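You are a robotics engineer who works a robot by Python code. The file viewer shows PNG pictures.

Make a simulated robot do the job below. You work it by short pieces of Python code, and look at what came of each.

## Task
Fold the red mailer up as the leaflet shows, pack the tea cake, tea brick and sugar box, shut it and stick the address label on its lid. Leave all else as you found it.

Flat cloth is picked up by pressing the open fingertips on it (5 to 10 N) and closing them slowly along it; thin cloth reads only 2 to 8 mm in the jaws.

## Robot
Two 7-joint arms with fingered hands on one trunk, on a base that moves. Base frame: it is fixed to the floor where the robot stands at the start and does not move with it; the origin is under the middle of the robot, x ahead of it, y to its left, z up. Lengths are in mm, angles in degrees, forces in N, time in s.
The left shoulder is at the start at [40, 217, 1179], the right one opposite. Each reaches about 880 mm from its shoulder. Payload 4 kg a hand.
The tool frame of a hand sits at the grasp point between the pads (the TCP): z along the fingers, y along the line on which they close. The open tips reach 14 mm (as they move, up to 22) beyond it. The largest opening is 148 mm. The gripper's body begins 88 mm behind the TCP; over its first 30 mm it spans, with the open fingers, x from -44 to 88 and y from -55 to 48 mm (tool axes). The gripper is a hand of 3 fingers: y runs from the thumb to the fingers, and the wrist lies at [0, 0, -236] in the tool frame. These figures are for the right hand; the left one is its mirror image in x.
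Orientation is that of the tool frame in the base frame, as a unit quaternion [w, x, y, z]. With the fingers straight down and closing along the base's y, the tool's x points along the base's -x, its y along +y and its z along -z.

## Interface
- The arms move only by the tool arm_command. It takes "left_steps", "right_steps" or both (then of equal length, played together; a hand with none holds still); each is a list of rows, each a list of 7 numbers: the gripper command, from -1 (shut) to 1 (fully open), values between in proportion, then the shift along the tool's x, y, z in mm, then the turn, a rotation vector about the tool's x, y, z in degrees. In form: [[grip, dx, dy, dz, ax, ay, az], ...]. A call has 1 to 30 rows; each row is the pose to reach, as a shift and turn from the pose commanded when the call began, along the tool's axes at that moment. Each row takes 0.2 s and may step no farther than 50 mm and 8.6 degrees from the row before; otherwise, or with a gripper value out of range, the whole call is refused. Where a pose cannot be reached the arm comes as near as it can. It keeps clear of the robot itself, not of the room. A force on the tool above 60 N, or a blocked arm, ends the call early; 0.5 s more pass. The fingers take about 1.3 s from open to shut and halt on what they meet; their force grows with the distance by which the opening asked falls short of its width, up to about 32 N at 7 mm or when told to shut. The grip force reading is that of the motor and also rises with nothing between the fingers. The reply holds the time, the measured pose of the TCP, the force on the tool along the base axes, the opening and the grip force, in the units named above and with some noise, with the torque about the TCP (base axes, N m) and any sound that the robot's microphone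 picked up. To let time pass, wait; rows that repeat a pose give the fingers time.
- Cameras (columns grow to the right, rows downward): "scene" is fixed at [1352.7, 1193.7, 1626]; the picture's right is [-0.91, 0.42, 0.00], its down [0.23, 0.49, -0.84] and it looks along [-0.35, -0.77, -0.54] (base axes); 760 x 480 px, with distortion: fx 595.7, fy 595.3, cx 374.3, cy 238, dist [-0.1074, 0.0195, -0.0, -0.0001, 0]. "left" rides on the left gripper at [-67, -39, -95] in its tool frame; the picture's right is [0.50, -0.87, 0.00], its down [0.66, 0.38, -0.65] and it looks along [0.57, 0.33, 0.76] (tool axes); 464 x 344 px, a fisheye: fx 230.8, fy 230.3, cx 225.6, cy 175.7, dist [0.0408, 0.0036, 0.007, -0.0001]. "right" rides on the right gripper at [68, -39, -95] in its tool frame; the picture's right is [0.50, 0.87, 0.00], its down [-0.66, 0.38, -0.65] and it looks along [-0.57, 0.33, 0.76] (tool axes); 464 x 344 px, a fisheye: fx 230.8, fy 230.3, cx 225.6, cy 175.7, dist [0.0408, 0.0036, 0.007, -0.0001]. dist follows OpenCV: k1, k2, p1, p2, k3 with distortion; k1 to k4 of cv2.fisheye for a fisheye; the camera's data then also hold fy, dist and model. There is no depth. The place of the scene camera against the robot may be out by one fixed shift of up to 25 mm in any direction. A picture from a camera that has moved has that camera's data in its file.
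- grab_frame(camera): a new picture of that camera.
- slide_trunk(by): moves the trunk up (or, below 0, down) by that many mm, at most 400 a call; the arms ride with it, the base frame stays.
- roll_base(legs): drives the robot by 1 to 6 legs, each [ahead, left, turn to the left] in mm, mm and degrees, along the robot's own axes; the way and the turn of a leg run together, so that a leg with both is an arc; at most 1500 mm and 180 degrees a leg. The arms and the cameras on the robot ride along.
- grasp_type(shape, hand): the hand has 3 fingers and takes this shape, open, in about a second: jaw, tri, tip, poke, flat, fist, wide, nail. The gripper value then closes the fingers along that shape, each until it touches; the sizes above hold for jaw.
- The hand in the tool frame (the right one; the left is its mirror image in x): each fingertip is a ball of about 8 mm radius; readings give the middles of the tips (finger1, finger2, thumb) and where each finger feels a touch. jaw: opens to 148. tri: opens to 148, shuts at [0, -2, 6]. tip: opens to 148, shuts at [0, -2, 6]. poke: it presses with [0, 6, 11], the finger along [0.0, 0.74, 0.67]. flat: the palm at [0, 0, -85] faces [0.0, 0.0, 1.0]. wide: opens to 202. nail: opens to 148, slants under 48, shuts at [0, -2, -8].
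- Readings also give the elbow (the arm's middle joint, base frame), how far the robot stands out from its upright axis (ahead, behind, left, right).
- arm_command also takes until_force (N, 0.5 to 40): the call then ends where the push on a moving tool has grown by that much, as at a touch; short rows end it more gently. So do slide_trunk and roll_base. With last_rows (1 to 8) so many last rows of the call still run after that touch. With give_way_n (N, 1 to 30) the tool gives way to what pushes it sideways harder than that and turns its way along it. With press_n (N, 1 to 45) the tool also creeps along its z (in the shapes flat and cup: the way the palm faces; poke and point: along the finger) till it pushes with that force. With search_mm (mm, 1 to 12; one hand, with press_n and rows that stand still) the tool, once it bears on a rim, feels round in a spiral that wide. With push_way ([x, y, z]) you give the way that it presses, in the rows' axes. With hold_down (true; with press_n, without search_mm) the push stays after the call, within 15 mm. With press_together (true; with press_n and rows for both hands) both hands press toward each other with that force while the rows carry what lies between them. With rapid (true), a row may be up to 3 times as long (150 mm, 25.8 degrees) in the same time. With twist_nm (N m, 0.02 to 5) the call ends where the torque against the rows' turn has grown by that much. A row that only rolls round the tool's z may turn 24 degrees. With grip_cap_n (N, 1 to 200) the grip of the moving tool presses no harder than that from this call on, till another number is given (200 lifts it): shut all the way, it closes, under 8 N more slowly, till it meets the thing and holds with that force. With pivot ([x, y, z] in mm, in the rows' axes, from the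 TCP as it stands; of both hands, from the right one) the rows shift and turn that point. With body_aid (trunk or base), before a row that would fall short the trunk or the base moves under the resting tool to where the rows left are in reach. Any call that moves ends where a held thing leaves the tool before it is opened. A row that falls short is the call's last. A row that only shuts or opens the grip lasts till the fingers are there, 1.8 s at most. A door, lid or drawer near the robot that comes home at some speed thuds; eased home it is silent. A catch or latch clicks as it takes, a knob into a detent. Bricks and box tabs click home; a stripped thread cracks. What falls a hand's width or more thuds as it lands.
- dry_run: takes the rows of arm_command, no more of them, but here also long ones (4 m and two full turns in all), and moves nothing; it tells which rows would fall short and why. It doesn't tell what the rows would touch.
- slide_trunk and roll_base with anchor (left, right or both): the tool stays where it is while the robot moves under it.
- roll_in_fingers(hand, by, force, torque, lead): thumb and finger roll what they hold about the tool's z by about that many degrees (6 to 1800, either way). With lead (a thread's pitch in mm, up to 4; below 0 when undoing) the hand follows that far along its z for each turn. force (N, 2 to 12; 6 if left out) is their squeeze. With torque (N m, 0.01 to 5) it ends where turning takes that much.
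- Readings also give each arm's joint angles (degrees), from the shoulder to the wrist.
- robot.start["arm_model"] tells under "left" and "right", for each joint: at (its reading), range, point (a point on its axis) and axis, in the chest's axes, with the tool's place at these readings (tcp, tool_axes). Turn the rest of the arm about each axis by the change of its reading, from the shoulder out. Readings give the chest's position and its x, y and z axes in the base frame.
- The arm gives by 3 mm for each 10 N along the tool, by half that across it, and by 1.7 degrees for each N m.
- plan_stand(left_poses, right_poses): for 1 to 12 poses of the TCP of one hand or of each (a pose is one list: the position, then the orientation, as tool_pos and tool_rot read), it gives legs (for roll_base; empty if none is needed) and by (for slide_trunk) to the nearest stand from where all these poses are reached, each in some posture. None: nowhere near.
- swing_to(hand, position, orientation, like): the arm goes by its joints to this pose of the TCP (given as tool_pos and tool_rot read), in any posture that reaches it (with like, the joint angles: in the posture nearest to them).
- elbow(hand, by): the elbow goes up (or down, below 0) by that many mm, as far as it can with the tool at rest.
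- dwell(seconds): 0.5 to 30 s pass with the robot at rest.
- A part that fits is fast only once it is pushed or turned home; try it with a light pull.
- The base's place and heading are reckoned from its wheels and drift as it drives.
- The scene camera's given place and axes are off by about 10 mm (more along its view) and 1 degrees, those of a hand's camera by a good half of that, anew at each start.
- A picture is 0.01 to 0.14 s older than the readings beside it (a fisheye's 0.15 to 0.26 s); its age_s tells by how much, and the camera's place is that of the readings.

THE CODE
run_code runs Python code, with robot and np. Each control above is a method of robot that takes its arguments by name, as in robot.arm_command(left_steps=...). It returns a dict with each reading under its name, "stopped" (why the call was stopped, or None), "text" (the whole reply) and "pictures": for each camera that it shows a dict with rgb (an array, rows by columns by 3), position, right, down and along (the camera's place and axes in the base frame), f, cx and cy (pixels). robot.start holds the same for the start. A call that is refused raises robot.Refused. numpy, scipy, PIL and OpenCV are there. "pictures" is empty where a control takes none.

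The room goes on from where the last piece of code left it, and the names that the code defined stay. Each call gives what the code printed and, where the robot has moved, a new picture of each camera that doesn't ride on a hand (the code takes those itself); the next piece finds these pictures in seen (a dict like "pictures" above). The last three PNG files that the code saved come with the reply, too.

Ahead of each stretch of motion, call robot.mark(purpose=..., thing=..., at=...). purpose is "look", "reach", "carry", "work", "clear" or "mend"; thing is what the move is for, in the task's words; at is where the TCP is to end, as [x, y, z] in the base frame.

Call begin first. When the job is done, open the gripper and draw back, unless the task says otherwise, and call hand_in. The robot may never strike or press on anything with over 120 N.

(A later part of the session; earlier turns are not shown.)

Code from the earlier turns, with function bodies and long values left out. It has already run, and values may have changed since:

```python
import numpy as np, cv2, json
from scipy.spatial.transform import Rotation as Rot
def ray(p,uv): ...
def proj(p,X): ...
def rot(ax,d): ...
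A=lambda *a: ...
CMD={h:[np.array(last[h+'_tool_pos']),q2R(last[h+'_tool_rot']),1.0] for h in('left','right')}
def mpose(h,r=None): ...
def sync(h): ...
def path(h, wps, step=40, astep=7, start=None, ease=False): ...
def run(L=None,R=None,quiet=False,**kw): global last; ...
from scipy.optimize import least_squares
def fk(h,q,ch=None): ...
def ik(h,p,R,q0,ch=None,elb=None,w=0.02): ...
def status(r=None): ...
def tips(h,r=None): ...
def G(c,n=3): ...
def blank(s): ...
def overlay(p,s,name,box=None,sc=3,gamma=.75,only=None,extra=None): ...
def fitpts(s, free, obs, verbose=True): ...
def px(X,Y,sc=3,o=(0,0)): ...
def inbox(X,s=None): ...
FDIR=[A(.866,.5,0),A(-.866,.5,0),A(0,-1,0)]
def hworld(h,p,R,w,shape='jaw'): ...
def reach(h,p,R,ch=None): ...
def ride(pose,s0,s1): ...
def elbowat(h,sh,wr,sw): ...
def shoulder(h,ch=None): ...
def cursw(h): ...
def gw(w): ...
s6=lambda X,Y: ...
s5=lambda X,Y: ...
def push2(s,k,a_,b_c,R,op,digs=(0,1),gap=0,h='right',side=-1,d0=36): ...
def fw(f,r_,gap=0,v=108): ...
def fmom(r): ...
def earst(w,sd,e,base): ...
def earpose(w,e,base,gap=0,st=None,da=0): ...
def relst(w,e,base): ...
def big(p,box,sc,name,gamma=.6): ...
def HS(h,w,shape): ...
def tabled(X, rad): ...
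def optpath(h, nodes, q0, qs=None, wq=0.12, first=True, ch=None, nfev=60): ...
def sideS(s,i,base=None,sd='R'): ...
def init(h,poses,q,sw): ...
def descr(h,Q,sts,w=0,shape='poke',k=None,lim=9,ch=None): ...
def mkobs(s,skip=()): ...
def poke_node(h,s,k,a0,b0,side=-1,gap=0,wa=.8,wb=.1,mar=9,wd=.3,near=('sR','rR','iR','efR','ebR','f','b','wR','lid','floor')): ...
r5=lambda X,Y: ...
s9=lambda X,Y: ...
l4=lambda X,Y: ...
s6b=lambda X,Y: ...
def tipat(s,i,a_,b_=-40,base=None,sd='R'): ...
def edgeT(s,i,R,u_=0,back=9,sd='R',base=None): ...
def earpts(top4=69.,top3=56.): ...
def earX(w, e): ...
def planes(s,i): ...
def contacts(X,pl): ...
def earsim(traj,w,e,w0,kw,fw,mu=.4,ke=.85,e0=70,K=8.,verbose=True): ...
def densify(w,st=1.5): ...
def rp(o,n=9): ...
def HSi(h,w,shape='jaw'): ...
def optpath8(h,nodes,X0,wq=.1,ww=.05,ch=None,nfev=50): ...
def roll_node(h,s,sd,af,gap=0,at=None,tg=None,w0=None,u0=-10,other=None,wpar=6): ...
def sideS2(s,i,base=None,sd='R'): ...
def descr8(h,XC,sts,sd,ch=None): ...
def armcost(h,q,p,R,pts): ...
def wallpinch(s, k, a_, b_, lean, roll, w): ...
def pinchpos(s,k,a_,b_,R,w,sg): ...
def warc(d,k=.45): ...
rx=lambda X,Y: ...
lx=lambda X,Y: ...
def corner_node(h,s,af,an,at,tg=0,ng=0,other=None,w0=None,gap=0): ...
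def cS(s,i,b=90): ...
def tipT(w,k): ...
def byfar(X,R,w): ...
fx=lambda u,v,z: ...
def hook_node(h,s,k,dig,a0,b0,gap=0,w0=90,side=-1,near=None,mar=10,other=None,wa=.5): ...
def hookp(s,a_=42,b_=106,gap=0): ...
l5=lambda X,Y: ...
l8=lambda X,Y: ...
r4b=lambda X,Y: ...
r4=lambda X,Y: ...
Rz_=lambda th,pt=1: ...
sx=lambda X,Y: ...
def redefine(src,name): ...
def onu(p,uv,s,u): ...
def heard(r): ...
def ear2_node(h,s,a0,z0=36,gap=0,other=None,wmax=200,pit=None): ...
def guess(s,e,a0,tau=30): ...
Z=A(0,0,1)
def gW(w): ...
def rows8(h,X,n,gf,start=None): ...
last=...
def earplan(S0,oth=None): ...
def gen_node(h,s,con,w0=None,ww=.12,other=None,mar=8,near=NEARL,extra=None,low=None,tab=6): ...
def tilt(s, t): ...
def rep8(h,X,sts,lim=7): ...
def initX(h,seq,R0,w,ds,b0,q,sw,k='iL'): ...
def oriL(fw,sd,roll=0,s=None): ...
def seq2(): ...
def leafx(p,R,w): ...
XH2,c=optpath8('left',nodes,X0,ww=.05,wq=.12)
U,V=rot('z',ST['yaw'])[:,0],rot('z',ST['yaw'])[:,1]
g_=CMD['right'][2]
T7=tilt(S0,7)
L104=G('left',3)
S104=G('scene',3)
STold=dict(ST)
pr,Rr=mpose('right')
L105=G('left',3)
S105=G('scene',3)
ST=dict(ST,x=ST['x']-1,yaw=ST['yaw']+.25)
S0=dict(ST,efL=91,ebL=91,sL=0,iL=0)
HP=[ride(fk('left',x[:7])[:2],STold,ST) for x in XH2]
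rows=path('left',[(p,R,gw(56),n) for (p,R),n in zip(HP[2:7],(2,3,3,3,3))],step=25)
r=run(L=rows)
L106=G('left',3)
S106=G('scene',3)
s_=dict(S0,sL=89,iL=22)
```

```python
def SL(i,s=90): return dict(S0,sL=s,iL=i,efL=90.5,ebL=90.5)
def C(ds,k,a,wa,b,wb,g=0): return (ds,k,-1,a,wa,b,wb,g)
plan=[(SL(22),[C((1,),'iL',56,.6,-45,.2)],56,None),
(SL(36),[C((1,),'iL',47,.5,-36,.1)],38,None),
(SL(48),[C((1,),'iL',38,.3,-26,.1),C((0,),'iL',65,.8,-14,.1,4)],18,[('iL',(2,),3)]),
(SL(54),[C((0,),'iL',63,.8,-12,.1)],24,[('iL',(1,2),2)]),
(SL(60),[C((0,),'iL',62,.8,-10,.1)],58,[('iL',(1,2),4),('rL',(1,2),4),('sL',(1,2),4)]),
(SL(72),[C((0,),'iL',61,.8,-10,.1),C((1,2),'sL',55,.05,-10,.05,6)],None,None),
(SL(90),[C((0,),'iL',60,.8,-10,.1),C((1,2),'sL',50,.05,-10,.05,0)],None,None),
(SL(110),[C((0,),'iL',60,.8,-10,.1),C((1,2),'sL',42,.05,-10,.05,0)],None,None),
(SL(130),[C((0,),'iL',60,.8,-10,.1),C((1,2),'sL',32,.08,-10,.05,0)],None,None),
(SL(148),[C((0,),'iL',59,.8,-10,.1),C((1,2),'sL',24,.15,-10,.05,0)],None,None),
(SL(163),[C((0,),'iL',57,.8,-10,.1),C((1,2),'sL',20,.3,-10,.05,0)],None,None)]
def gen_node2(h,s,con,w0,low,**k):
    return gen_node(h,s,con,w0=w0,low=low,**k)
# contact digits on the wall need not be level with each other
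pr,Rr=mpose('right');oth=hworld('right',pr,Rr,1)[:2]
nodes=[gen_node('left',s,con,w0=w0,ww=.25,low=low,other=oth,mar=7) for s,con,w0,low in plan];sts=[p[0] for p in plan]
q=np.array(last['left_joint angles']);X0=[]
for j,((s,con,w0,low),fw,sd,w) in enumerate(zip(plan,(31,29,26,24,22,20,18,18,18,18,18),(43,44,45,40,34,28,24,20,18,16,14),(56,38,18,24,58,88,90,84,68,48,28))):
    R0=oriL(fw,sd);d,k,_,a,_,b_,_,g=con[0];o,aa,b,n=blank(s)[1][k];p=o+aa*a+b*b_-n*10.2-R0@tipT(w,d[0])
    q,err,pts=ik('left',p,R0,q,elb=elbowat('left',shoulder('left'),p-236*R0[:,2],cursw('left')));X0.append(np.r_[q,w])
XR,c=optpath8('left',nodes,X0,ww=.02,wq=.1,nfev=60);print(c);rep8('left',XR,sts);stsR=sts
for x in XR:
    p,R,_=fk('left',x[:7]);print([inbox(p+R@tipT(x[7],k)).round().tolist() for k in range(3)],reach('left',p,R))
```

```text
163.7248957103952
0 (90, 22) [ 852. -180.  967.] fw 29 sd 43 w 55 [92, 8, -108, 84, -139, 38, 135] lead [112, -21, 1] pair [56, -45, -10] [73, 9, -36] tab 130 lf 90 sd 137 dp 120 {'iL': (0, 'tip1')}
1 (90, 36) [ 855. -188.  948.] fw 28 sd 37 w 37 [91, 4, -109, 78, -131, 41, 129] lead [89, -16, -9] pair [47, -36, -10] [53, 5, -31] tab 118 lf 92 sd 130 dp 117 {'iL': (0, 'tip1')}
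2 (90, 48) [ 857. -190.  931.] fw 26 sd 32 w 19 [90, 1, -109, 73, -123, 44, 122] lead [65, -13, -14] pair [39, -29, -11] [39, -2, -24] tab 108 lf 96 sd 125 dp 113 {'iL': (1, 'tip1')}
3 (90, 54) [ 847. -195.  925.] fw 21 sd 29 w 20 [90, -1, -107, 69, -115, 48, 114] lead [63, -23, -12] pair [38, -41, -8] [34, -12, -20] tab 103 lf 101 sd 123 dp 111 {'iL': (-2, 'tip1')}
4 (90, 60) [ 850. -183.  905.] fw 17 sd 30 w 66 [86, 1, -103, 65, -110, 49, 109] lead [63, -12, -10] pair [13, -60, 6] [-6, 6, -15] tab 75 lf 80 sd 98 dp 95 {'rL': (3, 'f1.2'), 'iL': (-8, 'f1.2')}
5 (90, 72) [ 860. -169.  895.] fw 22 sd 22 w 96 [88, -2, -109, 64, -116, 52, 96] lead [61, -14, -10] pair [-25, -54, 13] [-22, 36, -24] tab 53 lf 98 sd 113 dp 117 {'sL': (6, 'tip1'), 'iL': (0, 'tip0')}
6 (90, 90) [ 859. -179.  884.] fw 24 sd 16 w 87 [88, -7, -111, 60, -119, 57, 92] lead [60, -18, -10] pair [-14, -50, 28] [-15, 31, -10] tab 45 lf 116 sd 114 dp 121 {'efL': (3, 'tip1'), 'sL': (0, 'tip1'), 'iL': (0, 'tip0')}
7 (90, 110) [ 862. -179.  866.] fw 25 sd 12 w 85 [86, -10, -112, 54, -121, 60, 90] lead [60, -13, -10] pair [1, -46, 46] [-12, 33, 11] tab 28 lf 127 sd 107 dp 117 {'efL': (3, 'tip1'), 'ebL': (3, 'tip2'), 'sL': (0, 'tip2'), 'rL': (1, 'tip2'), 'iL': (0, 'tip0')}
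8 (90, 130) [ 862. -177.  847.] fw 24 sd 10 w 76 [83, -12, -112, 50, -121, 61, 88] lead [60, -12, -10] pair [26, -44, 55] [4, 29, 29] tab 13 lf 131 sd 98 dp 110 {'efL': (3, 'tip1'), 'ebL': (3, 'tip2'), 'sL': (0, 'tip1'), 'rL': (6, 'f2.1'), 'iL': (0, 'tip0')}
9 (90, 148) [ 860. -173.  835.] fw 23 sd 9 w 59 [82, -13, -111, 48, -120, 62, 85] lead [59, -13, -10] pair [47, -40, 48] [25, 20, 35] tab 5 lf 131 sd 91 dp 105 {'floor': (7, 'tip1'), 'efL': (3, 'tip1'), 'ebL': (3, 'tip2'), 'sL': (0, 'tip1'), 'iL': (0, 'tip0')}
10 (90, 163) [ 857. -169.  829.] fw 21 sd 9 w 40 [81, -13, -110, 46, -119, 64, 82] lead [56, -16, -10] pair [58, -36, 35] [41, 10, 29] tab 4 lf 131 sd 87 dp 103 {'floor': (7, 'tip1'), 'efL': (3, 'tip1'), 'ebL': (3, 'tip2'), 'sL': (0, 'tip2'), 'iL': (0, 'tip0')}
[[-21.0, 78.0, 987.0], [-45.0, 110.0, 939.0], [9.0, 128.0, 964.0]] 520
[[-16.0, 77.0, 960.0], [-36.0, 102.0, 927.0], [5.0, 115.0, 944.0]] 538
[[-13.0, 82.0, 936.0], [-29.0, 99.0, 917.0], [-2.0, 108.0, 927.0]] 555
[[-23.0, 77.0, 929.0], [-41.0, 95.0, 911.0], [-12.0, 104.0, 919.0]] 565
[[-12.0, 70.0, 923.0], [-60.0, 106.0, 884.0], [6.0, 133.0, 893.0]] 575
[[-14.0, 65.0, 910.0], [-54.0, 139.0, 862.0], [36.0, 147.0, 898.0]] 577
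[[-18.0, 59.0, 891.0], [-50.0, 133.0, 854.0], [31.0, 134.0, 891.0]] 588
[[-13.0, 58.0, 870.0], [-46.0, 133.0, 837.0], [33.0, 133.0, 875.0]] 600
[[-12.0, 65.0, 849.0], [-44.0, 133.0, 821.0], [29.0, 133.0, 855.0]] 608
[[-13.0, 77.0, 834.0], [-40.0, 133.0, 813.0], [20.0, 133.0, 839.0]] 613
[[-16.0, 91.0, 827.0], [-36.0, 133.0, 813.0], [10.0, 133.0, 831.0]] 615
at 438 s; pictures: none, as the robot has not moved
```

```python
def outside(s,m,ds=(1,2)):
    o,a,b,n=blank(s)[1]['iL']
    def f(p,R,w): return [1.5*max(0,m+10.2+(p+R@tipT(w,d)-o)@n) for d in ds]
    return f
plan=[(SL(22),[C((1,),'iL',56,.6,-45,.2)],56,None,None),
(SL(37),[C((1,),'iL',47,.5,-34,.1)],36,None,None),
(SL(50),[C((1,),'iL',38,.3,-24,.1),C((0,),'iL',65,.8,-10,.1,4)],18,[('iL',(2,),2)],(1,(2,))),
(SL(52),[C((0,),'iL',63,.8,-8,.1)],26,[('iL',(1,2),1)],(2,)),
(SL(52),[C((0,),'iL',62,.8,-8,.1)],60,[('iL',(1,2),3),('rL',(1,2),3),('sL',(1,2),3)],(4,)),
(SL(56),[C((0,),'iL',61,.8,-8,.1)],92,[('iL',(1,2),4),('rL',(1,2),4),('sL',(1,2),4)],(0,)),
(SL(72),[C((0,),'iL',61,.8,-8,.1),C((1,2),'sL',55,.02,-8,.05,3)],None,None,None),
(SL(90),[C((0,),'iL',60,.8,-8,.1),C((1,2),'sL',50,.02,-8,.05,0)],None,None,None),
(SL(110),[C((0,),'iL',60,.8,-8,.1),C((1,2),'sL',42,.02,-8,.05,0)],None,None,None),
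(SL(130),[C((0,),'iL',60,.8,-8,.1),C((1,2),'sL',32,.05,-8,.05,0)],None,None,None),
(SL(148),[C((0,),'iL',59,.8,-8,.1),C((1,2),'sL',26,.1,-8,.05,0)],None,None,None),
(SL(163),[C((0,),'iL',57,.8,-8,.1),C((1,2),'sL',23,.3,-8,.05,0)],None,None,None)]
nodes=[gen_node('left',s,con,w0=w0,ww=.25,low=low,other=oth,mar=7,extra=outside(s,*ex) if ex else None,tab=8) for s,con,w0,low,ex in plan];sts=[p[0] for p in plan]
q=np.array(last['left_joint angles']);X0=[]
for j,((s,con,w0,low,ex),fw,sd,w) in enumerate(zip(plan,(31,25,18,13,11,11,13,15,17,18,18,18),(43,40,35,28,26,26,22,18,15,13,12,12),(56,36,18,26,60,92,92,88,84,72,56,38))):
    R0=oriL(fw,sd);d,k,_,a,_,b_,_,g=con[0];o,aa,b,n=blank(s)[1][k];p=o+aa*a+b*b_-n*10.2-R0@tipT(w,d[0])
    q,err,pts=ik('left',p,R0,q,elb=elbowat('left',shoulder('left'),p-236*R0[:,2],cursw('left')));X0.append(np.r_[q,w])
XR,c=optpath8('left',nodes,X0,ww=.01,wq=.08,nfev=60);print(c);rep8('left',XR,sts);stsR=sts
for x in XR:
    p,R,_=fk('left',x[:7]);print([inbox(p+R@tipT(x[7],k)).round().tolist() for k in range(3)],reach('left',p,R))
```

```text
15.772954329716411
0 (90, 22) [ 855. -177.  963.] fw 24 sd 45 w 55 [87, 10, -101, 80, -124, 36, 123] lead [109, -14, -3] pair [56, -46, -10] [62, 11, -35] tab 130 lf 71 sd 115 dp 115 {'iL': (0, 'tip1')}
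1 (90, 37) [ 859. -188.  945.] fw 22 sd 40 w 36 [86, 6, -102, 73, -116, 39, 112] lead [86, -11, -11] pair [47, -34, -10] [49, 8, -27] tab 118 lf 72 sd 106 dp 119 {'iL': (0, 'tip1')}
2 (90, 50) [ 863. -191.  929.] fw 20 sd 35 w 19 [87, 2, -103, 66, -110, 44, 100] lead [65, -8, -14] pair [38, -23, -11] [39, 6, -21] tab 107 lf 82 sd 105 dp 125 {'iL': (1, 'tip1')}
3 (90, 52) [ 863. -189.  926.] fw 19 sd 26 w 26 [90, -3, -107, 61, -106, 51, 87] lead [63, -11, -10] pair [29, -26, -12] [35, 9, -23] tab 101 lf 108 sd 124 dp 142 {'iL': (0, 'tip0')}
4 (90, 52) [ 867. -173.  921.] fw 17 sd 21 w 60 [91, -5, -108, 56, -103, 57, 79] lead [62, -8, -10] pair [2, -34, -19] [14, 29, -37] tab 91 lf 118 sd 130 dp 148 {'iL': (0, 'tip0')}
5 (90, 56) [ 870. -160.  915.] fw 16 sd 17 w 91 [91, -6, -109, 53, -102, 62, 76] lead [61, -4, -10] pair [-22, -44, -22] [-9, 45, -46] tab 80 lf 121 sd 130 dp 149 {'iL': (0, 'tip0')}
6 (90, 72) [ 865. -174.  903.] fw 16 sd 16 w 83 [89, -9, -109, 49, -104, 63, 75] lead [61, -10, -10] pair [-17, -46, -2] [-10, 37, -26] tab 70 lf 130 sd 125 dp 143 {'efL': (6, 'tip1'), 'sL': (3, 'tip1'), 'rL': (3, 'tip1'), 'iL': (0, 'tip0')}
7 (90, 90) [ 866. -179.  887.] fw 19 sd 13 w 85 [88, -11, -110, 47, -108, 63, 77] lead [60, -10, -10] pair [-14, -45, 21] [-14, 38, -9] tab 53 lf 137 sd 121 dp 137 {'efL': (3, 'tip1'), 'sL': (0, 'tip1'), 'rL': (6, 'f1.2'), 'iL': (0, 'tip0')}
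8 (90, 110) [ 865. -179.  865.] fw 20 sd 13 w 86 [85, -12, -109, 47, -113, 62, 79] lead [60, -11, -10] pair [0, -46, 45] [-11, 37, 15] tab 30 lf 131 sd 105 dp 124 {'efL': (3, 'tip1'), 'ebL': (3, 'tip2'), 'sL': (0, 'tip2'), 'rL': (3, 'f2.2'), 'iL': (0, 'tip0')}
9 (90, 130) [ 863. -177.  846.] fw 20 sd 12 w 76 [82, -12, -108, 47, -117, 61, 81] lead [60, -11, -10] pair [26, -44, 55] [7, 31, 33] tab 12 lf 126 sd 91 dp 114 {'efL': (3, 'tip1'), 'ebL': (3, 'tip2'), 'sL': (0, 'tip1'), 'iL': (0, 'tip0')}
10 (90, 148) [ 858. -173.  835.] fw 20 sd 10 w 58 [81, -12, -108, 47, -119, 63, 81] lead [58, -15, -10] pair [46, -42, 48] [27, 19, 35] tab 6 lf 128 sd 86 dp 106 {'efL': (3, 'tip1'), 'ebL': (3, 'tip2'), 'sL': (0, 'tip2'), 'iL': (0, 'tip0')}
11 (90, 163) [ 856. -169.  830.] fw 21 sd 7 w 40 [81, -14, -110, 45, -121, 66, 82] lead [56, -16, -10] pair [56, -37, 35] [39, 9, 29] tab 6 lf 137 sd 91 dp 103 {'efL': (3, 'tip1'), 'ebL': (3, 'tip2'), 'sL': (0, 'tip2'), 'iL': (0, 'tip0')}
[[-14.0, 84.0, 986.0], [-46.0, 110.0, 939.0], [11.0, 131.0, 954.0]] 534
[[-11.0, 78.0, 958.0], [-34.0, 101.0, 927.0], [8.0, 114.0, 938.0]] 554
[[-8.0, 80.0, 935.0], [-23.0, 98.0, 915.0], [6.0, 105.0, 924.0]] 573
[[-11.0, 77.0, 930.0], [-26.0, 105.0, 910.0], [9.0, 108.0, 922.0]] 586
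[[-8.0, 78.0, 929.0], [-34.0, 130.0, 899.0], [29.0, 132.0, 920.0]] 597
[[-4.0, 75.0, 925.0], [-44.0, 151.0, 889.0], [45.0, 153.0, 916.0]] 604
[[-10.0, 65.0, 910.0], [-46.0, 136.0, 878.0], [37.0, 137.0, 904.0]] 610
[[-10.0, 59.0, 891.0], [-45.0, 133.0, 861.0], [38.0, 133.0, 890.0]] 613
[[-11.0, 58.0, 870.0], [-46.0, 133.0, 839.0], [37.0, 133.0, 870.0]] 614
[[-11.0, 65.0, 849.0], [-44.0, 133.0, 821.0], [31.0, 133.0, 850.0]] 614
[[-15.0, 78.0, 835.0], [-42.0, 133.0, 814.0], [19.0, 133.0, 838.0]] 615
[[-16.0, 91.0, 828.0], [-37.0, 134.0, 814.0], [9.0, 133.0, 833.0]] 617
at 438 s; pictures: none, as the robot has not moved
```

```python
print('fk err',fk('left',last['left_joint angles'])[0]-mpose('left')[0])
rows=rows8('left',XR[1:3],[4,5],gw);rows+=[rows[-1]]
robot.mark(purpose='work',thing='left inner panel of the mailer',at=rows[-1][0].tolist())
r=run(L=rows);print(r['left_fingertips'],inbox(tips('left')),r['right_wrist_force'])
L107=G('left',1);S107=G('scene',3);overlay(L107,stsR[2],'l.png');overlay(S107,stsR[2],'s.png',(250,90,470,250),6,.6)
```

```text
fk err [-3.6 -1.6  4.1]
  !! {'right_still pressing with': 26} 
t 440.8 stopped: None
  left [ 859.4 -189.6  929.9] err [-4.   1.6  0.4] aerr 0.3 F [0.9, -1.9, 3.4] w 27.3 gf 24.6 elb [640.7, 165.4, 1192.0] q [90, 2, -110, 69, -106, 39, 105]
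  extra {'left_touch': [None, [6.0, 5.9, 7.1], None], 'right_still pressing with': 26, "left joints allow a turn about the tool's z of": [280.0, -100.0], 'stops so far': 2}
[[-2.9, 2.4, -0.8], [11.8, 5.2, 0.7], [-0.3, -17.7, 2.2]] [[-18.2  99.9 928.8]
 [-12.9  88.6 937.2]
 [  0.3 108.5 927.1]] [-0.8, 0.4, 27.8]
at 441 s; pictures: scene, l.png, s.png
```

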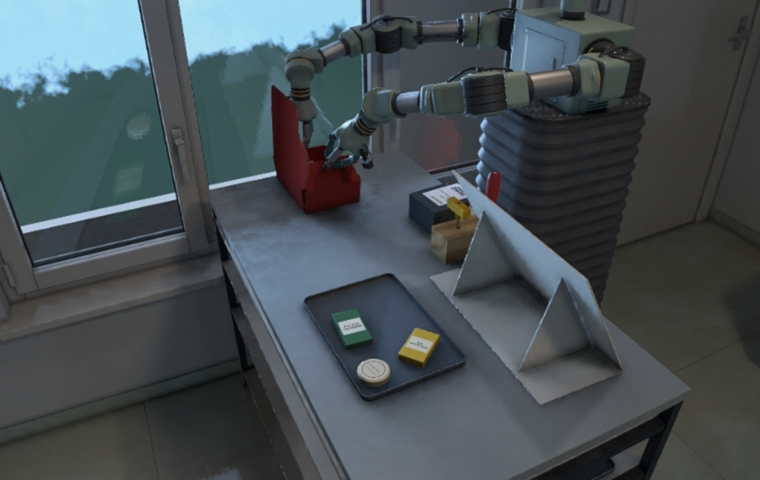

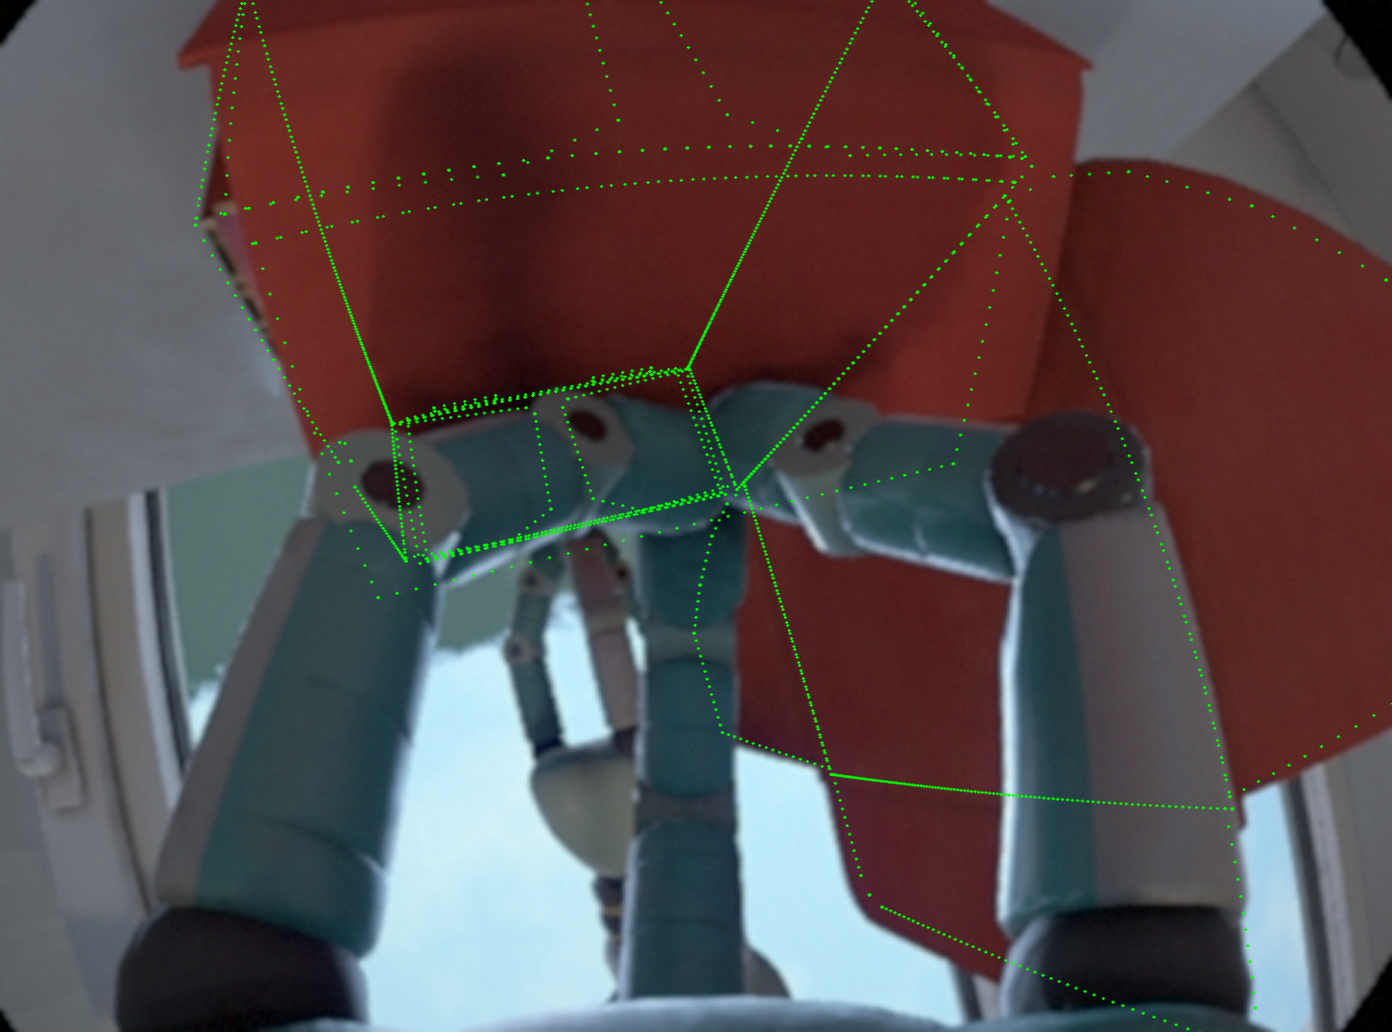

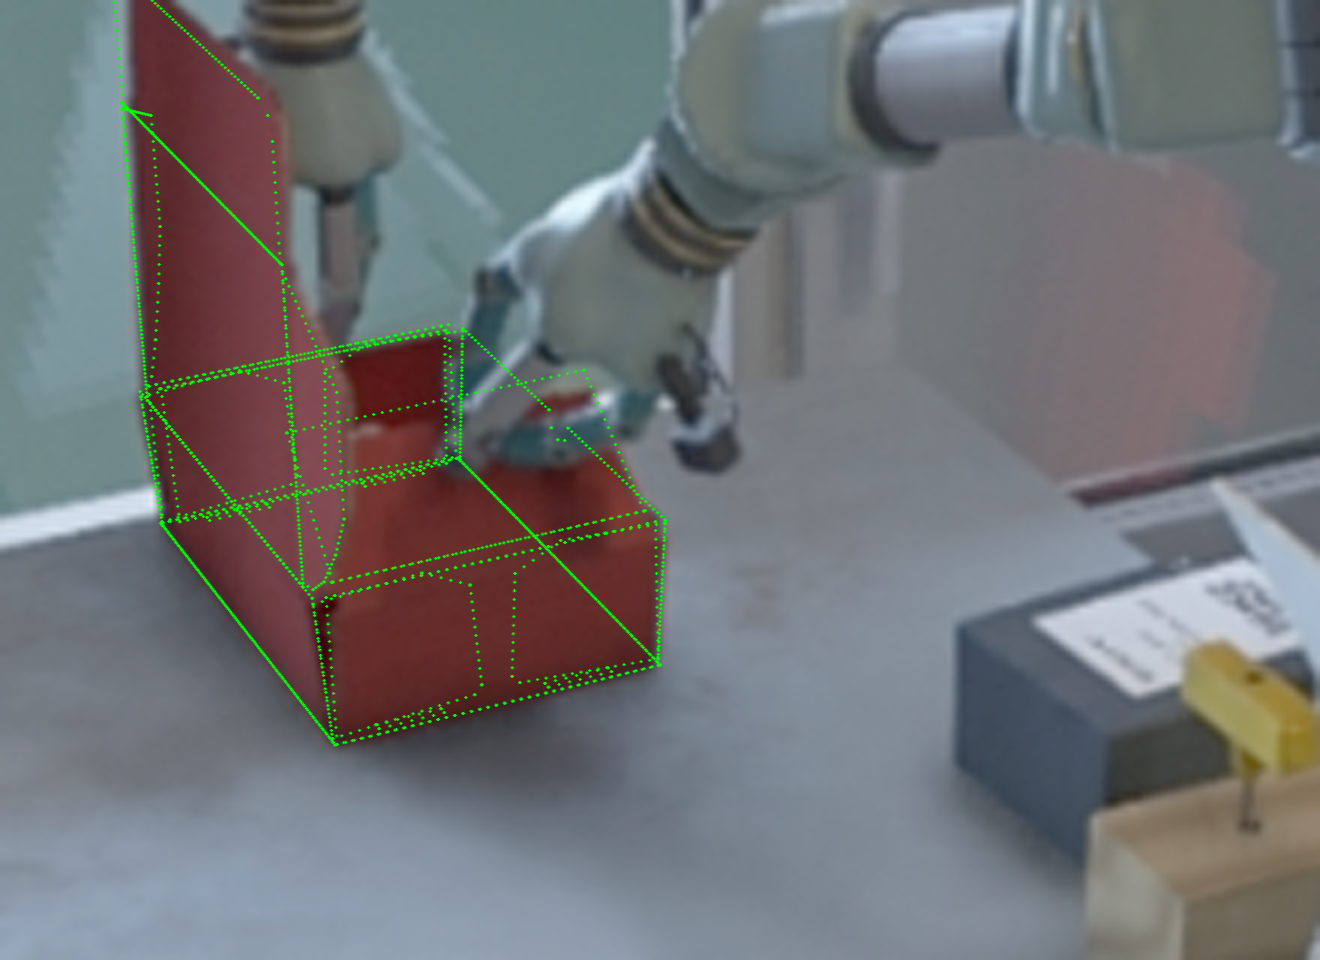

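```python
L107=G('left',3);big(L107,(130,100,330,220),7,'l.png',.5);big(S107,(290,130,380,200),14,'s.png',.5)
obs=[(L107,'sL',1,px(180,67)),(L107,'sL',2,px(1092,68)),(S107,'iL',1,sx(590,397)),(S107,'iL',(75,27),sx(382,428))]
S6=fitpts(SL(55,80),['sL','iL'],obs);F=blank(S6)[1]['iL']
print([[round(float((t-F[0])@e),1) for e in F[1:]] for t in tips('left')]);overlay(L107,S6,'l2.png',only=('sL','iL','rL','efL','ebL','f'))
```

```text
{'sL': 69.5, 'iL': 68.7} res [-4.1  1.1 -5.  -1.1  3.3  0.3  3.9  2. ]
[[69.4, -18.2, -5.7], [83.4, -12.9, -4.4], [61.8, 0.3, -10.2]]
at 441 s; pictures: l.png, s.png, l2.png
```

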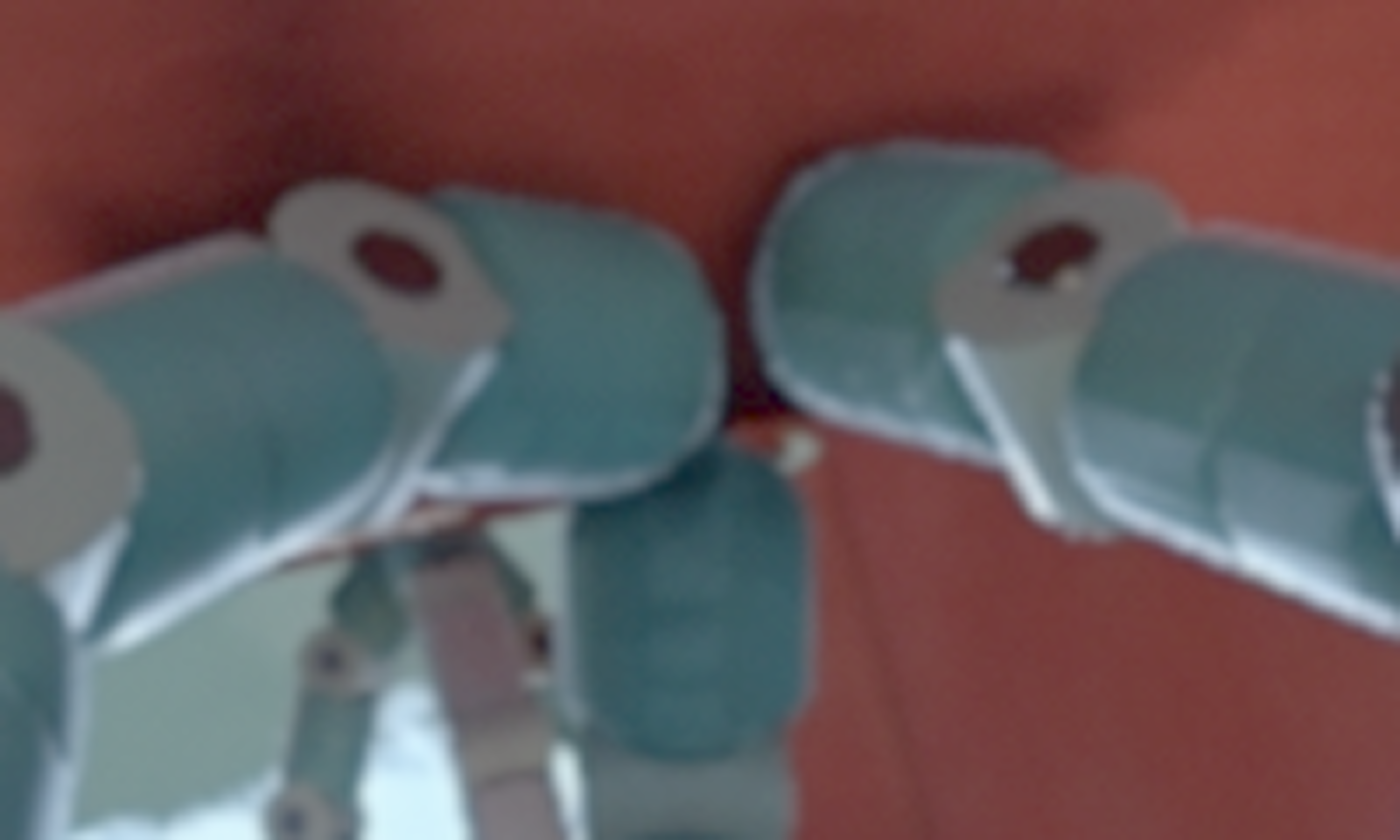

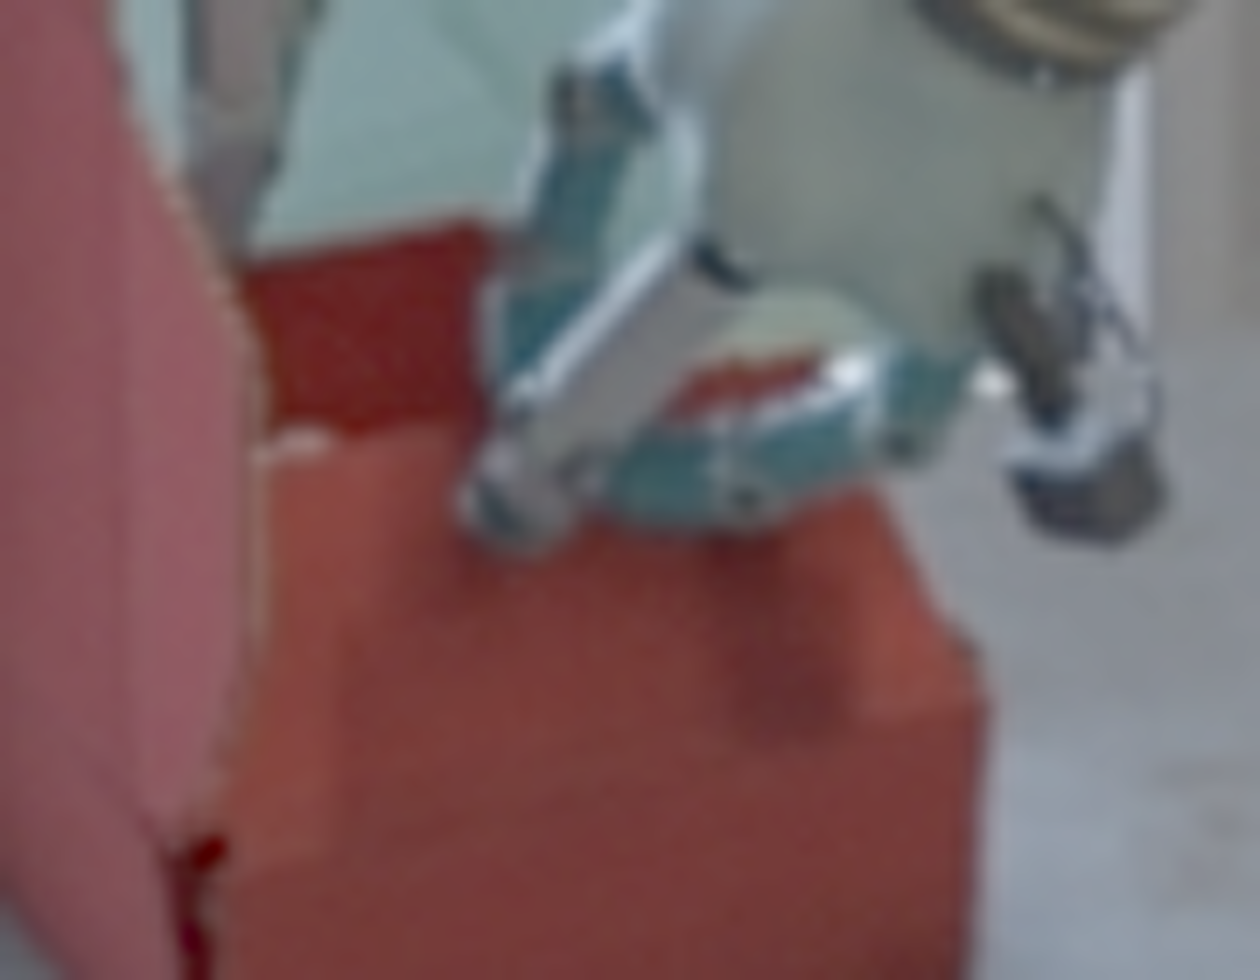

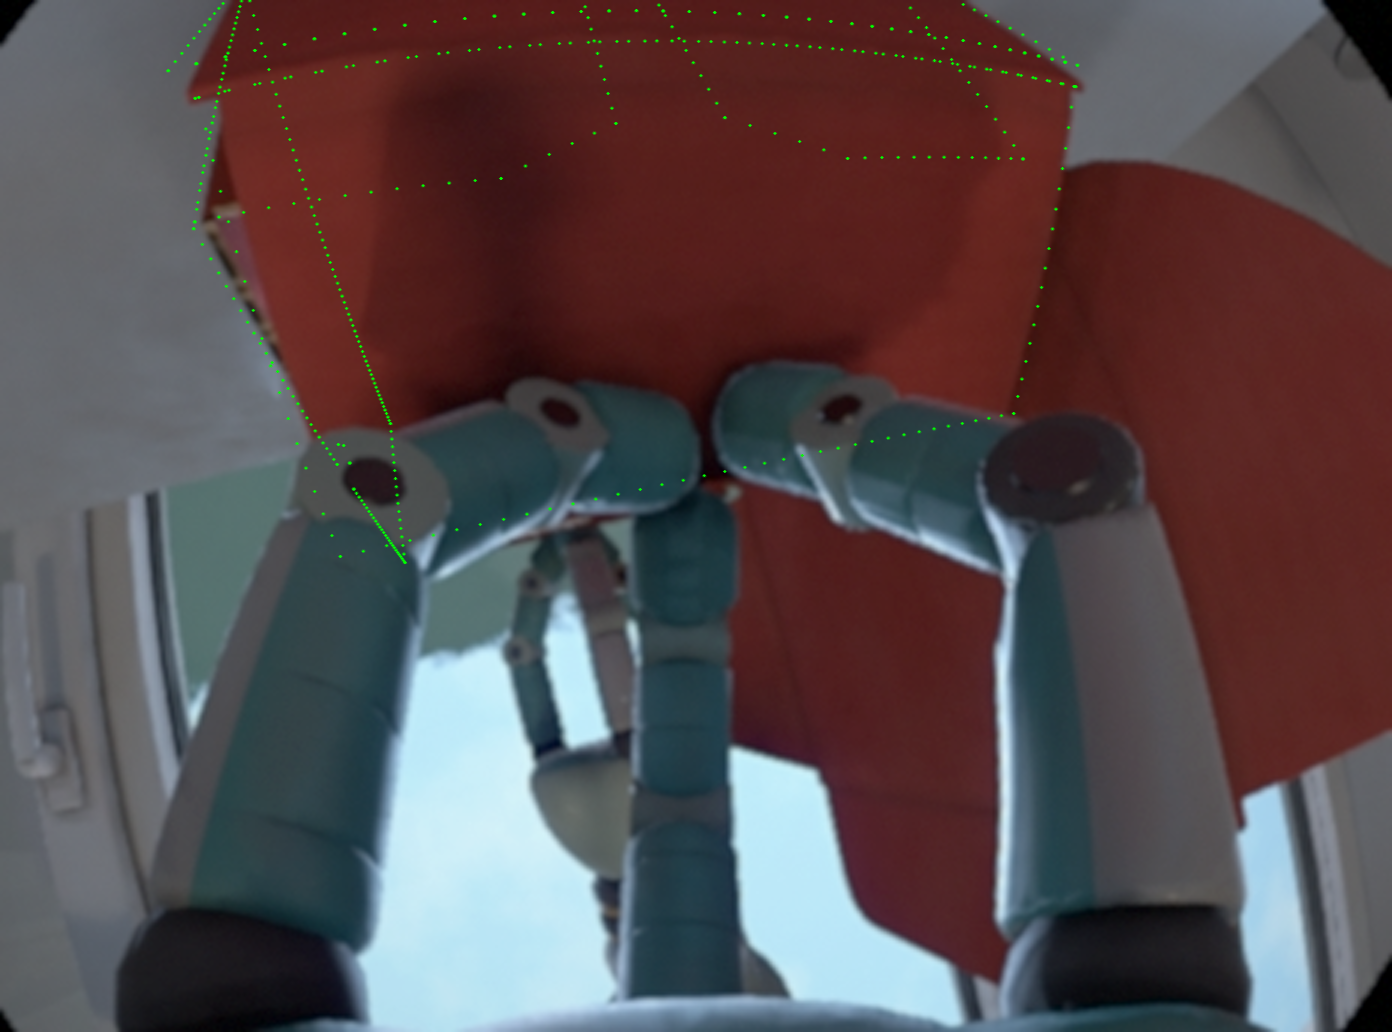

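```python
r=robot.dwell(seconds=.5);last=r;heard(r);print(r['left_fingertips'],r.get('left_touch'),r['left_width'],r['left_gripper_force'])
obs=[(L107,'sL',1,px(190,100)),(L107,'sL',2,px(1084,88)),(L107,'iL',('e',1),px(712,480)),(L107,'iL',('e',1),px(620,514))]
S6=fitpts(S6,['sL','iL'],obs);F=blank(S6)[1]['iL'];print([[round(float((t-F[0])@e),1) for e in F[1:]] for t in tips('left')])
def keepout(s,m,ds):
    return outside(s,m,ds)
plan=[(SL(64,74),[C((1,),'iL',58,.8,-23,.3)],19,[('iL',(0,2),1)],(0,(2,))),
(SL(62,82),[C((1,),'iL',58,.8,-25,.2)],20,[('iL',(0,2),2)],(2,(0,2))),
(SL(60,88),[C((1,),'iL',58,.8,-28,.2)],24,[('iL',(0,2),2)],(2,(0,2))),
(SL(58),[C((1,),'iL',58,.8,-34,.2)],52,[('iL',(0,2),2),('rL',(2,),3),('sL',(2,),3)],(3,(0,2))),
(SL(62),[C((1,),'iL',58,.8,-44,.2)],86,[('iL',(0,2),2),('rL',(2,),4),('sL',(2,),4)],(2,(0,2))),
(SL(75),[C((1,),'iL',58,.8,-44,.2),C((2,),'sL',62,.04,-5,.03,3)],None,[('iL',(0,),1)],(1,(0,))),
(SL(92),[C((1,),'iL',58,.8,-44,.2),C((2,),'sL',55,.04,-5,.03,0)],None,[('iL',(0,),0)],(0,(0,))),
(SL(110),[C((1,),'iL',58,.8,-44,.2),C((2,),'sL',45,.04,-5,.03,0)],None,[('iL',(0,),0)],(0,(0,))),
(SL(130),[C((1,),'iL',58,.8,-40,.2),C((2,),'sL',35,.05,-5,.03,0)],None,[('iL',(0,),0)],(0,(0,))),
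(SL(148),[C((1,),'iL',58,.8,-36,.2),C((2,),'sL',26,.1,-5,.03,0)],None,[('iL',(0,),0)],(0,(0,))),
(SL(163),[C((1,),'iL',58,.8,-30,.2),C((2,),'sL',21,.3,-5,.03,0)],None,[('iL',(0,),0)],(0,(0,)))]
rolls=[0,25,50,60,60,60,60,60,60,60,60]
def withroll(f,s,ro):
    def g(p,R,w):
        d=rot('z',-s['yaw'])@R@FDIR[2];return np.r_[f(p,R,w),.12*(np.degrees(np.arctan2(d[1],d[0]))-30-ro)]
    return g
nodes=[gen_node('left',s,con,w0=w0,ww=.25,low=low,other=oth,mar=7,extra=withroll(outside(s,*ex),s,ro) if j else outside(s,*ex),tab=8) for j,((s,con,w0,low,ex),ro) in enumerate(zip(plan,rolls))];sts=[p[0] for p in plan]
q=np.array(last['left_joint angles']);X0=[];qn=q.copy();pc,Rc=mpose('left')
for j,((s,con,w0,low,ex),fw,sd,w,ro) in enumerate(zip(plan,(20,20,20,20,20,20,20,20,20,20,20),(35,35,33,30,28,22,18,15,13,12,10),(19,20,24,52,86,86,86,82,72,56,38),rolls)):
    R0=oriL(fw,sd,ro);d,k,_,a,_,b_,_,g=con[0];o,aa,b,n=blank(s)[1][k];p=o+aa*a+b*b_-n*10.2-R0@tipT(w,d[0])
    q,err,pts=ik('left',p,R0,q,elb=elbowat('left',shoulder('left'),p-236*R0[:,2],cursw('left')));X0.append(np.r_[q,w])
n0=nodes[0];nodes[0]=lambda p,R,w:np.r_[p-pc,60*Rot.from_matrix(Rc.T@R).as_rotvec(),w-19]
XR,c=optpath8('left',nodes,X0,ww=.01,wq=.04,nfev=60);print(c);rep8('left',XR,sts);stsR=sts
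for x in XR:
    p,R,_=fk('left',x[:7]);print([inbox(p+R@tipT(x[7],k)).round().tolist() for k in range(3)],reach('left',p,R))
```

```text
!! {'right_still pressing with': 26} 
[[-16.8, 10.2, 5.4], [16.2, 9.1, 6.1], [-0.7, -18.0, 5.9]] [[-12.9, 12.6, 15.6], None, None] 20.4 0.0
{'sL': 73.1, 'iL': 65.1} res [-4.3  0.6 -5.2 -1.2 -2.5  2. ]
[[54.4, -28.2, 2.1], [82.6, -11.2, -0.2], [55.1, 2.4, -8.7]]
2.778396808523138
0 (74, 64) [ 860. -189.  929.] fw 20 sd 35 w 18 [91, 1, -112, 67, -102, 37, 104] lead [81, -11, 0] pair [54, -26, 2] [55, 2, -9] tab 106 lf 101 sd 131 dp 122 {'iL': (-8, 'f1.2')}
1 (82, 62) [ 864. -192.  934.] fw 18 sd 36 w 19 [89, 1, -107, 64, -100, 39, 122] lead [75, -1, -19] pair [58, -25, -10] [44, 1, -19] tab 115 lf 92 sd 119 dp 109 {'iL': (0, 'tip1')}
2 (88, 60) [ 863. -198.  927.] fw 16 sd 37 w 24 [86, 1, -103, 61, -98, 42, 137] lead [64, 5, -20] pair [58, -28, -10] [31, -6, -14] tab 103 lf 84 sd 103 dp 108 {'iL': (0, 'tip1')}
3 (90, 58) [ 867. -190.  923.] fw 16 sd 36 w 52 [85, 1, -102, 60, -98, 44, 144] lead [58, 23, -27] pair [58, -34, -10] [7, -5, -15] tab 90 lf 82 sd 99 dp 111 {'rL': (7, 'tip2'), 'iL': (0, 'tip1')}
4 (90, 62) [ 870. -183.  919.] fw 16 sd 33 w 85 [86, 0, -103, 59, -99, 46, 146] lead [54, 40, -35] pair [58, -44, -10] [-20, -3, -15] tab 78 lf 85 sd 103 dp 110 {'iL': (0, 'tip1')}
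5 (90, 75) [ 868. -191.  909.] fw 17 sd 30 w 82 [86, -3, -105, 56, -100, 48, 146] lead [50, 37, -33] pair [58, -44, -10] [-17, -5, -2] tab 71 lf 97 sd 104 dp 112 {'sL': (3, 'tip2'), 'rL': (3, 'tip2'), 'iL': (0, 'tip1')}
6 (90, 92) [ 869. -197.  896.] fw 18 sd 24 w 82 [87, -8, -109, 51, -101, 51, 146] lead [45, 37, -34] pair [58, -44, -10] [-14, -4, 12] tab 62 lf 118 sd 112 dp 114 {'efL': (6, 'tip2'), 'sL': (0, 'tip2'), 'rL': (3, 'tip2'), 'iL': (0, 'tip1')}
7 (90, 110) [ 868. -199.  880.] fw 19 sd 20 w 80 [86, -11, -111, 48, -103, 53, 146] lead [40, 35, -31] pair [58, -44, -10] [-6, -5, 26] tab 50 lf 132 sd 113 dp 111 {'efL': (4, 'tip2'), 'sL': (0, 'tip2'), 'iL': (0, 'tip1')}
8 (90, 130) [ 868. -195.  860.] fw 19 sd 20 w 71 [84, -11, -112, 46, -104, 52, 146] lead [35, 32, -23] pair [58, -40, -10] [14, -5, 41] tab 31 lf 128 sd 101 dp 101 {'efL': (4, 'tip2'), 'sL': (0, 'tip2'), 'iL': (0, 'tip1')}
9 (90, 148) [ 867. -188.  845.] fw 20 sd 18 w 56 [82, -11, -112, 45, -106, 52, 146] lead [37, 25, -15] pair [58, -34, -10] [35, -5, 41] tab 19 lf 125 sd 92 dp 92 {'f': (7, 'f1.0'), 'efL': (4, 'tip2'), 'sL': (0, 'tip2'), 'iL': (0, 'tip1')}
10 (90, 163) [ 866. -181.  836.] fw 20 sd 16 w 40 [81, -11, -111, 46, -111, 55, 145] lead [41, 17, -12] pair [58, -29, -10] [49, -5, 32] tab 14 lf 124 sd 86 dp 85 {'efL': (4, 'tip2'), 'sL': (0, 'tip2'), 'iL': (0, 'tip1')}
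[[-11.0, 82.0, 934.0], [-26.0, 101.0, 915.0], [2.0, 107.0, 923.0]] 570
[[-1.0, 81.0, 941.0], [-25.0, 90.0, 924.0], [1.0, 106.0, 923.0]] 577
[[5.0, 79.0, 934.0], [-28.0, 79.0, 922.0], [-6.0, 104.0, 911.0]] 585
[[23.0, 85.0, 936.0], [-34.0, 76.0, 922.0], [-5.0, 122.0, 899.0]] 588
[[40.0, 89.0, 939.0], [-44.0, 73.0, 918.0], [-3.0, 144.0, 886.0]] 590
[[37.0, 80.0, 927.0], [-44.0, 66.0, 907.0], [-5.0, 136.0, 879.0]] 597
[[37.0, 72.0, 914.0], [-44.0, 60.0, 889.0], [-4.0, 133.0, 870.0]] 606
[[35.0, 70.0, 897.0], [-44.0, 60.0, 870.0], [-5.0, 133.0, 858.0]] 613
[[32.0, 76.0, 874.0], [-40.0, 67.0, 850.0], [-5.0, 133.0, 839.0]] 615
[[25.0, 85.0, 855.0], [-34.0, 78.0, 835.0], [-5.0, 133.0, 827.0]] 617
[[17.0, 94.0, 843.0], [-29.0, 90.0, 825.0], [-5.0, 133.0, 822.0]] 616
at 442 s; pictures: scene
```

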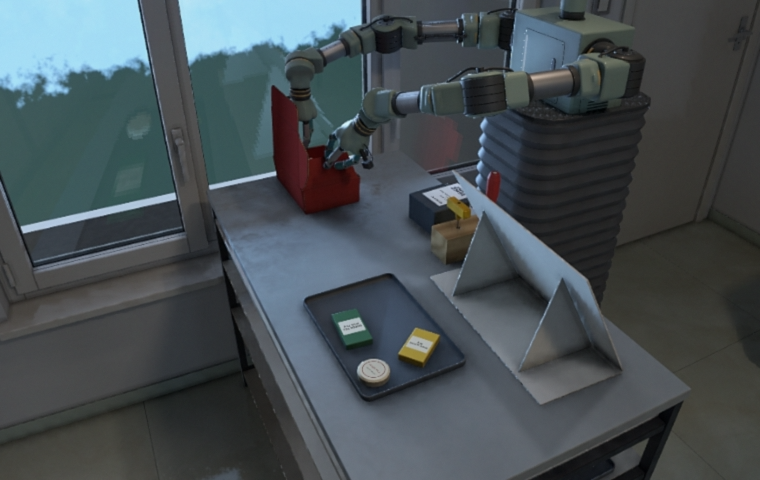

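```python
L108=G('left',4);S108=G('scene',4);T=tips('left');p_,R_=mpose('left');tc=p_+R_@A(-12.9,12.6,15.6)
print('contact normal',(tc-T[0])/np.linalg.norm(tc-T[0])@rot('z',ST['yaw']))
obs=[(L108,'sL',1,px(190,100)),(L108,'sL',2,px(1084,88)),(L108,'iL',('e',1),px(712,480)),(L108,'iL',('e',1),px(620,514)),(L108,'efL',5,px(203,222)),(S108,'iL',1,sx(590,397)),(S108,'iL',(75,27),sx(382,428)),(S108,'floor',1,sx(656,660)),(S108,'floor',2,sx(335,742))]
def res(x):
    t=dict(S6,sL=x[0],iL=x[1],x=x[2],y=x[3],roll=x[4]);Pn,F=blank(t);out=[]
    for p,k,i,uv in obs:
        if isinstance(i,tuple) and i[0]=='e':
            a,b=Pn[k][i[1]],Pn[k][(i[1]+1)%4];n=np.cross(a-p['position'],b-p['position']);n/=np.linalg.norm(n);out+=[float(ray(p,uv)[0]@n)*p['f']]
        else:
            X=Pn[k][i] if not isinstance(i,tuple) else F[k][0]+F[k][1]*i[0]+F[k][2]*i[1];out+=list(proj(p,X)[0]-uv)
    out+=[2*((T[0]-F['iL'][0])@F['iL'][3]+10.2),.3*(x[2]-ST['x']),.3*(x[3]-ST['y']),x[4]];return np.array(out)
o=least_squares(res,[73,72,ST['x'],ST['y'],0]);print(o.x,o.fun.round(1));S6=dict(S6,sL=o.x[0],iL=o.x[1],x=o.x[2],y=o.x[3],roll=o.x[4])
F=blank(S6)[1]['iL'];print([[round(float((t-F[0])@e),1) for e in F[1:]] for t in T]);overlay(L108,S6,'l2.png',only=('sL','iL','rL','efL','ebL','f','wL'));overlay(S108,S6,'s.png',(290,130,380,220),12,.5)
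```

```text
contact normal [ 0.3 -0.8 -0.5]
[  75.    71.2  879.6 -286.    -0.3] [ 2.1  5.3 -4.2  3.   4.1  8.9  1.  -0.3  1.   1.   1.8  2.8  0.3  1.4 -0.4  1.1  9.2  0.5  0.6 -0.3]
[[54.0, -30.1, -5.6], [81.7, -13.1, -11.6], [53.2, 0.6, -16.4]]
at 442 s; pictures: l2.png, s.png
```

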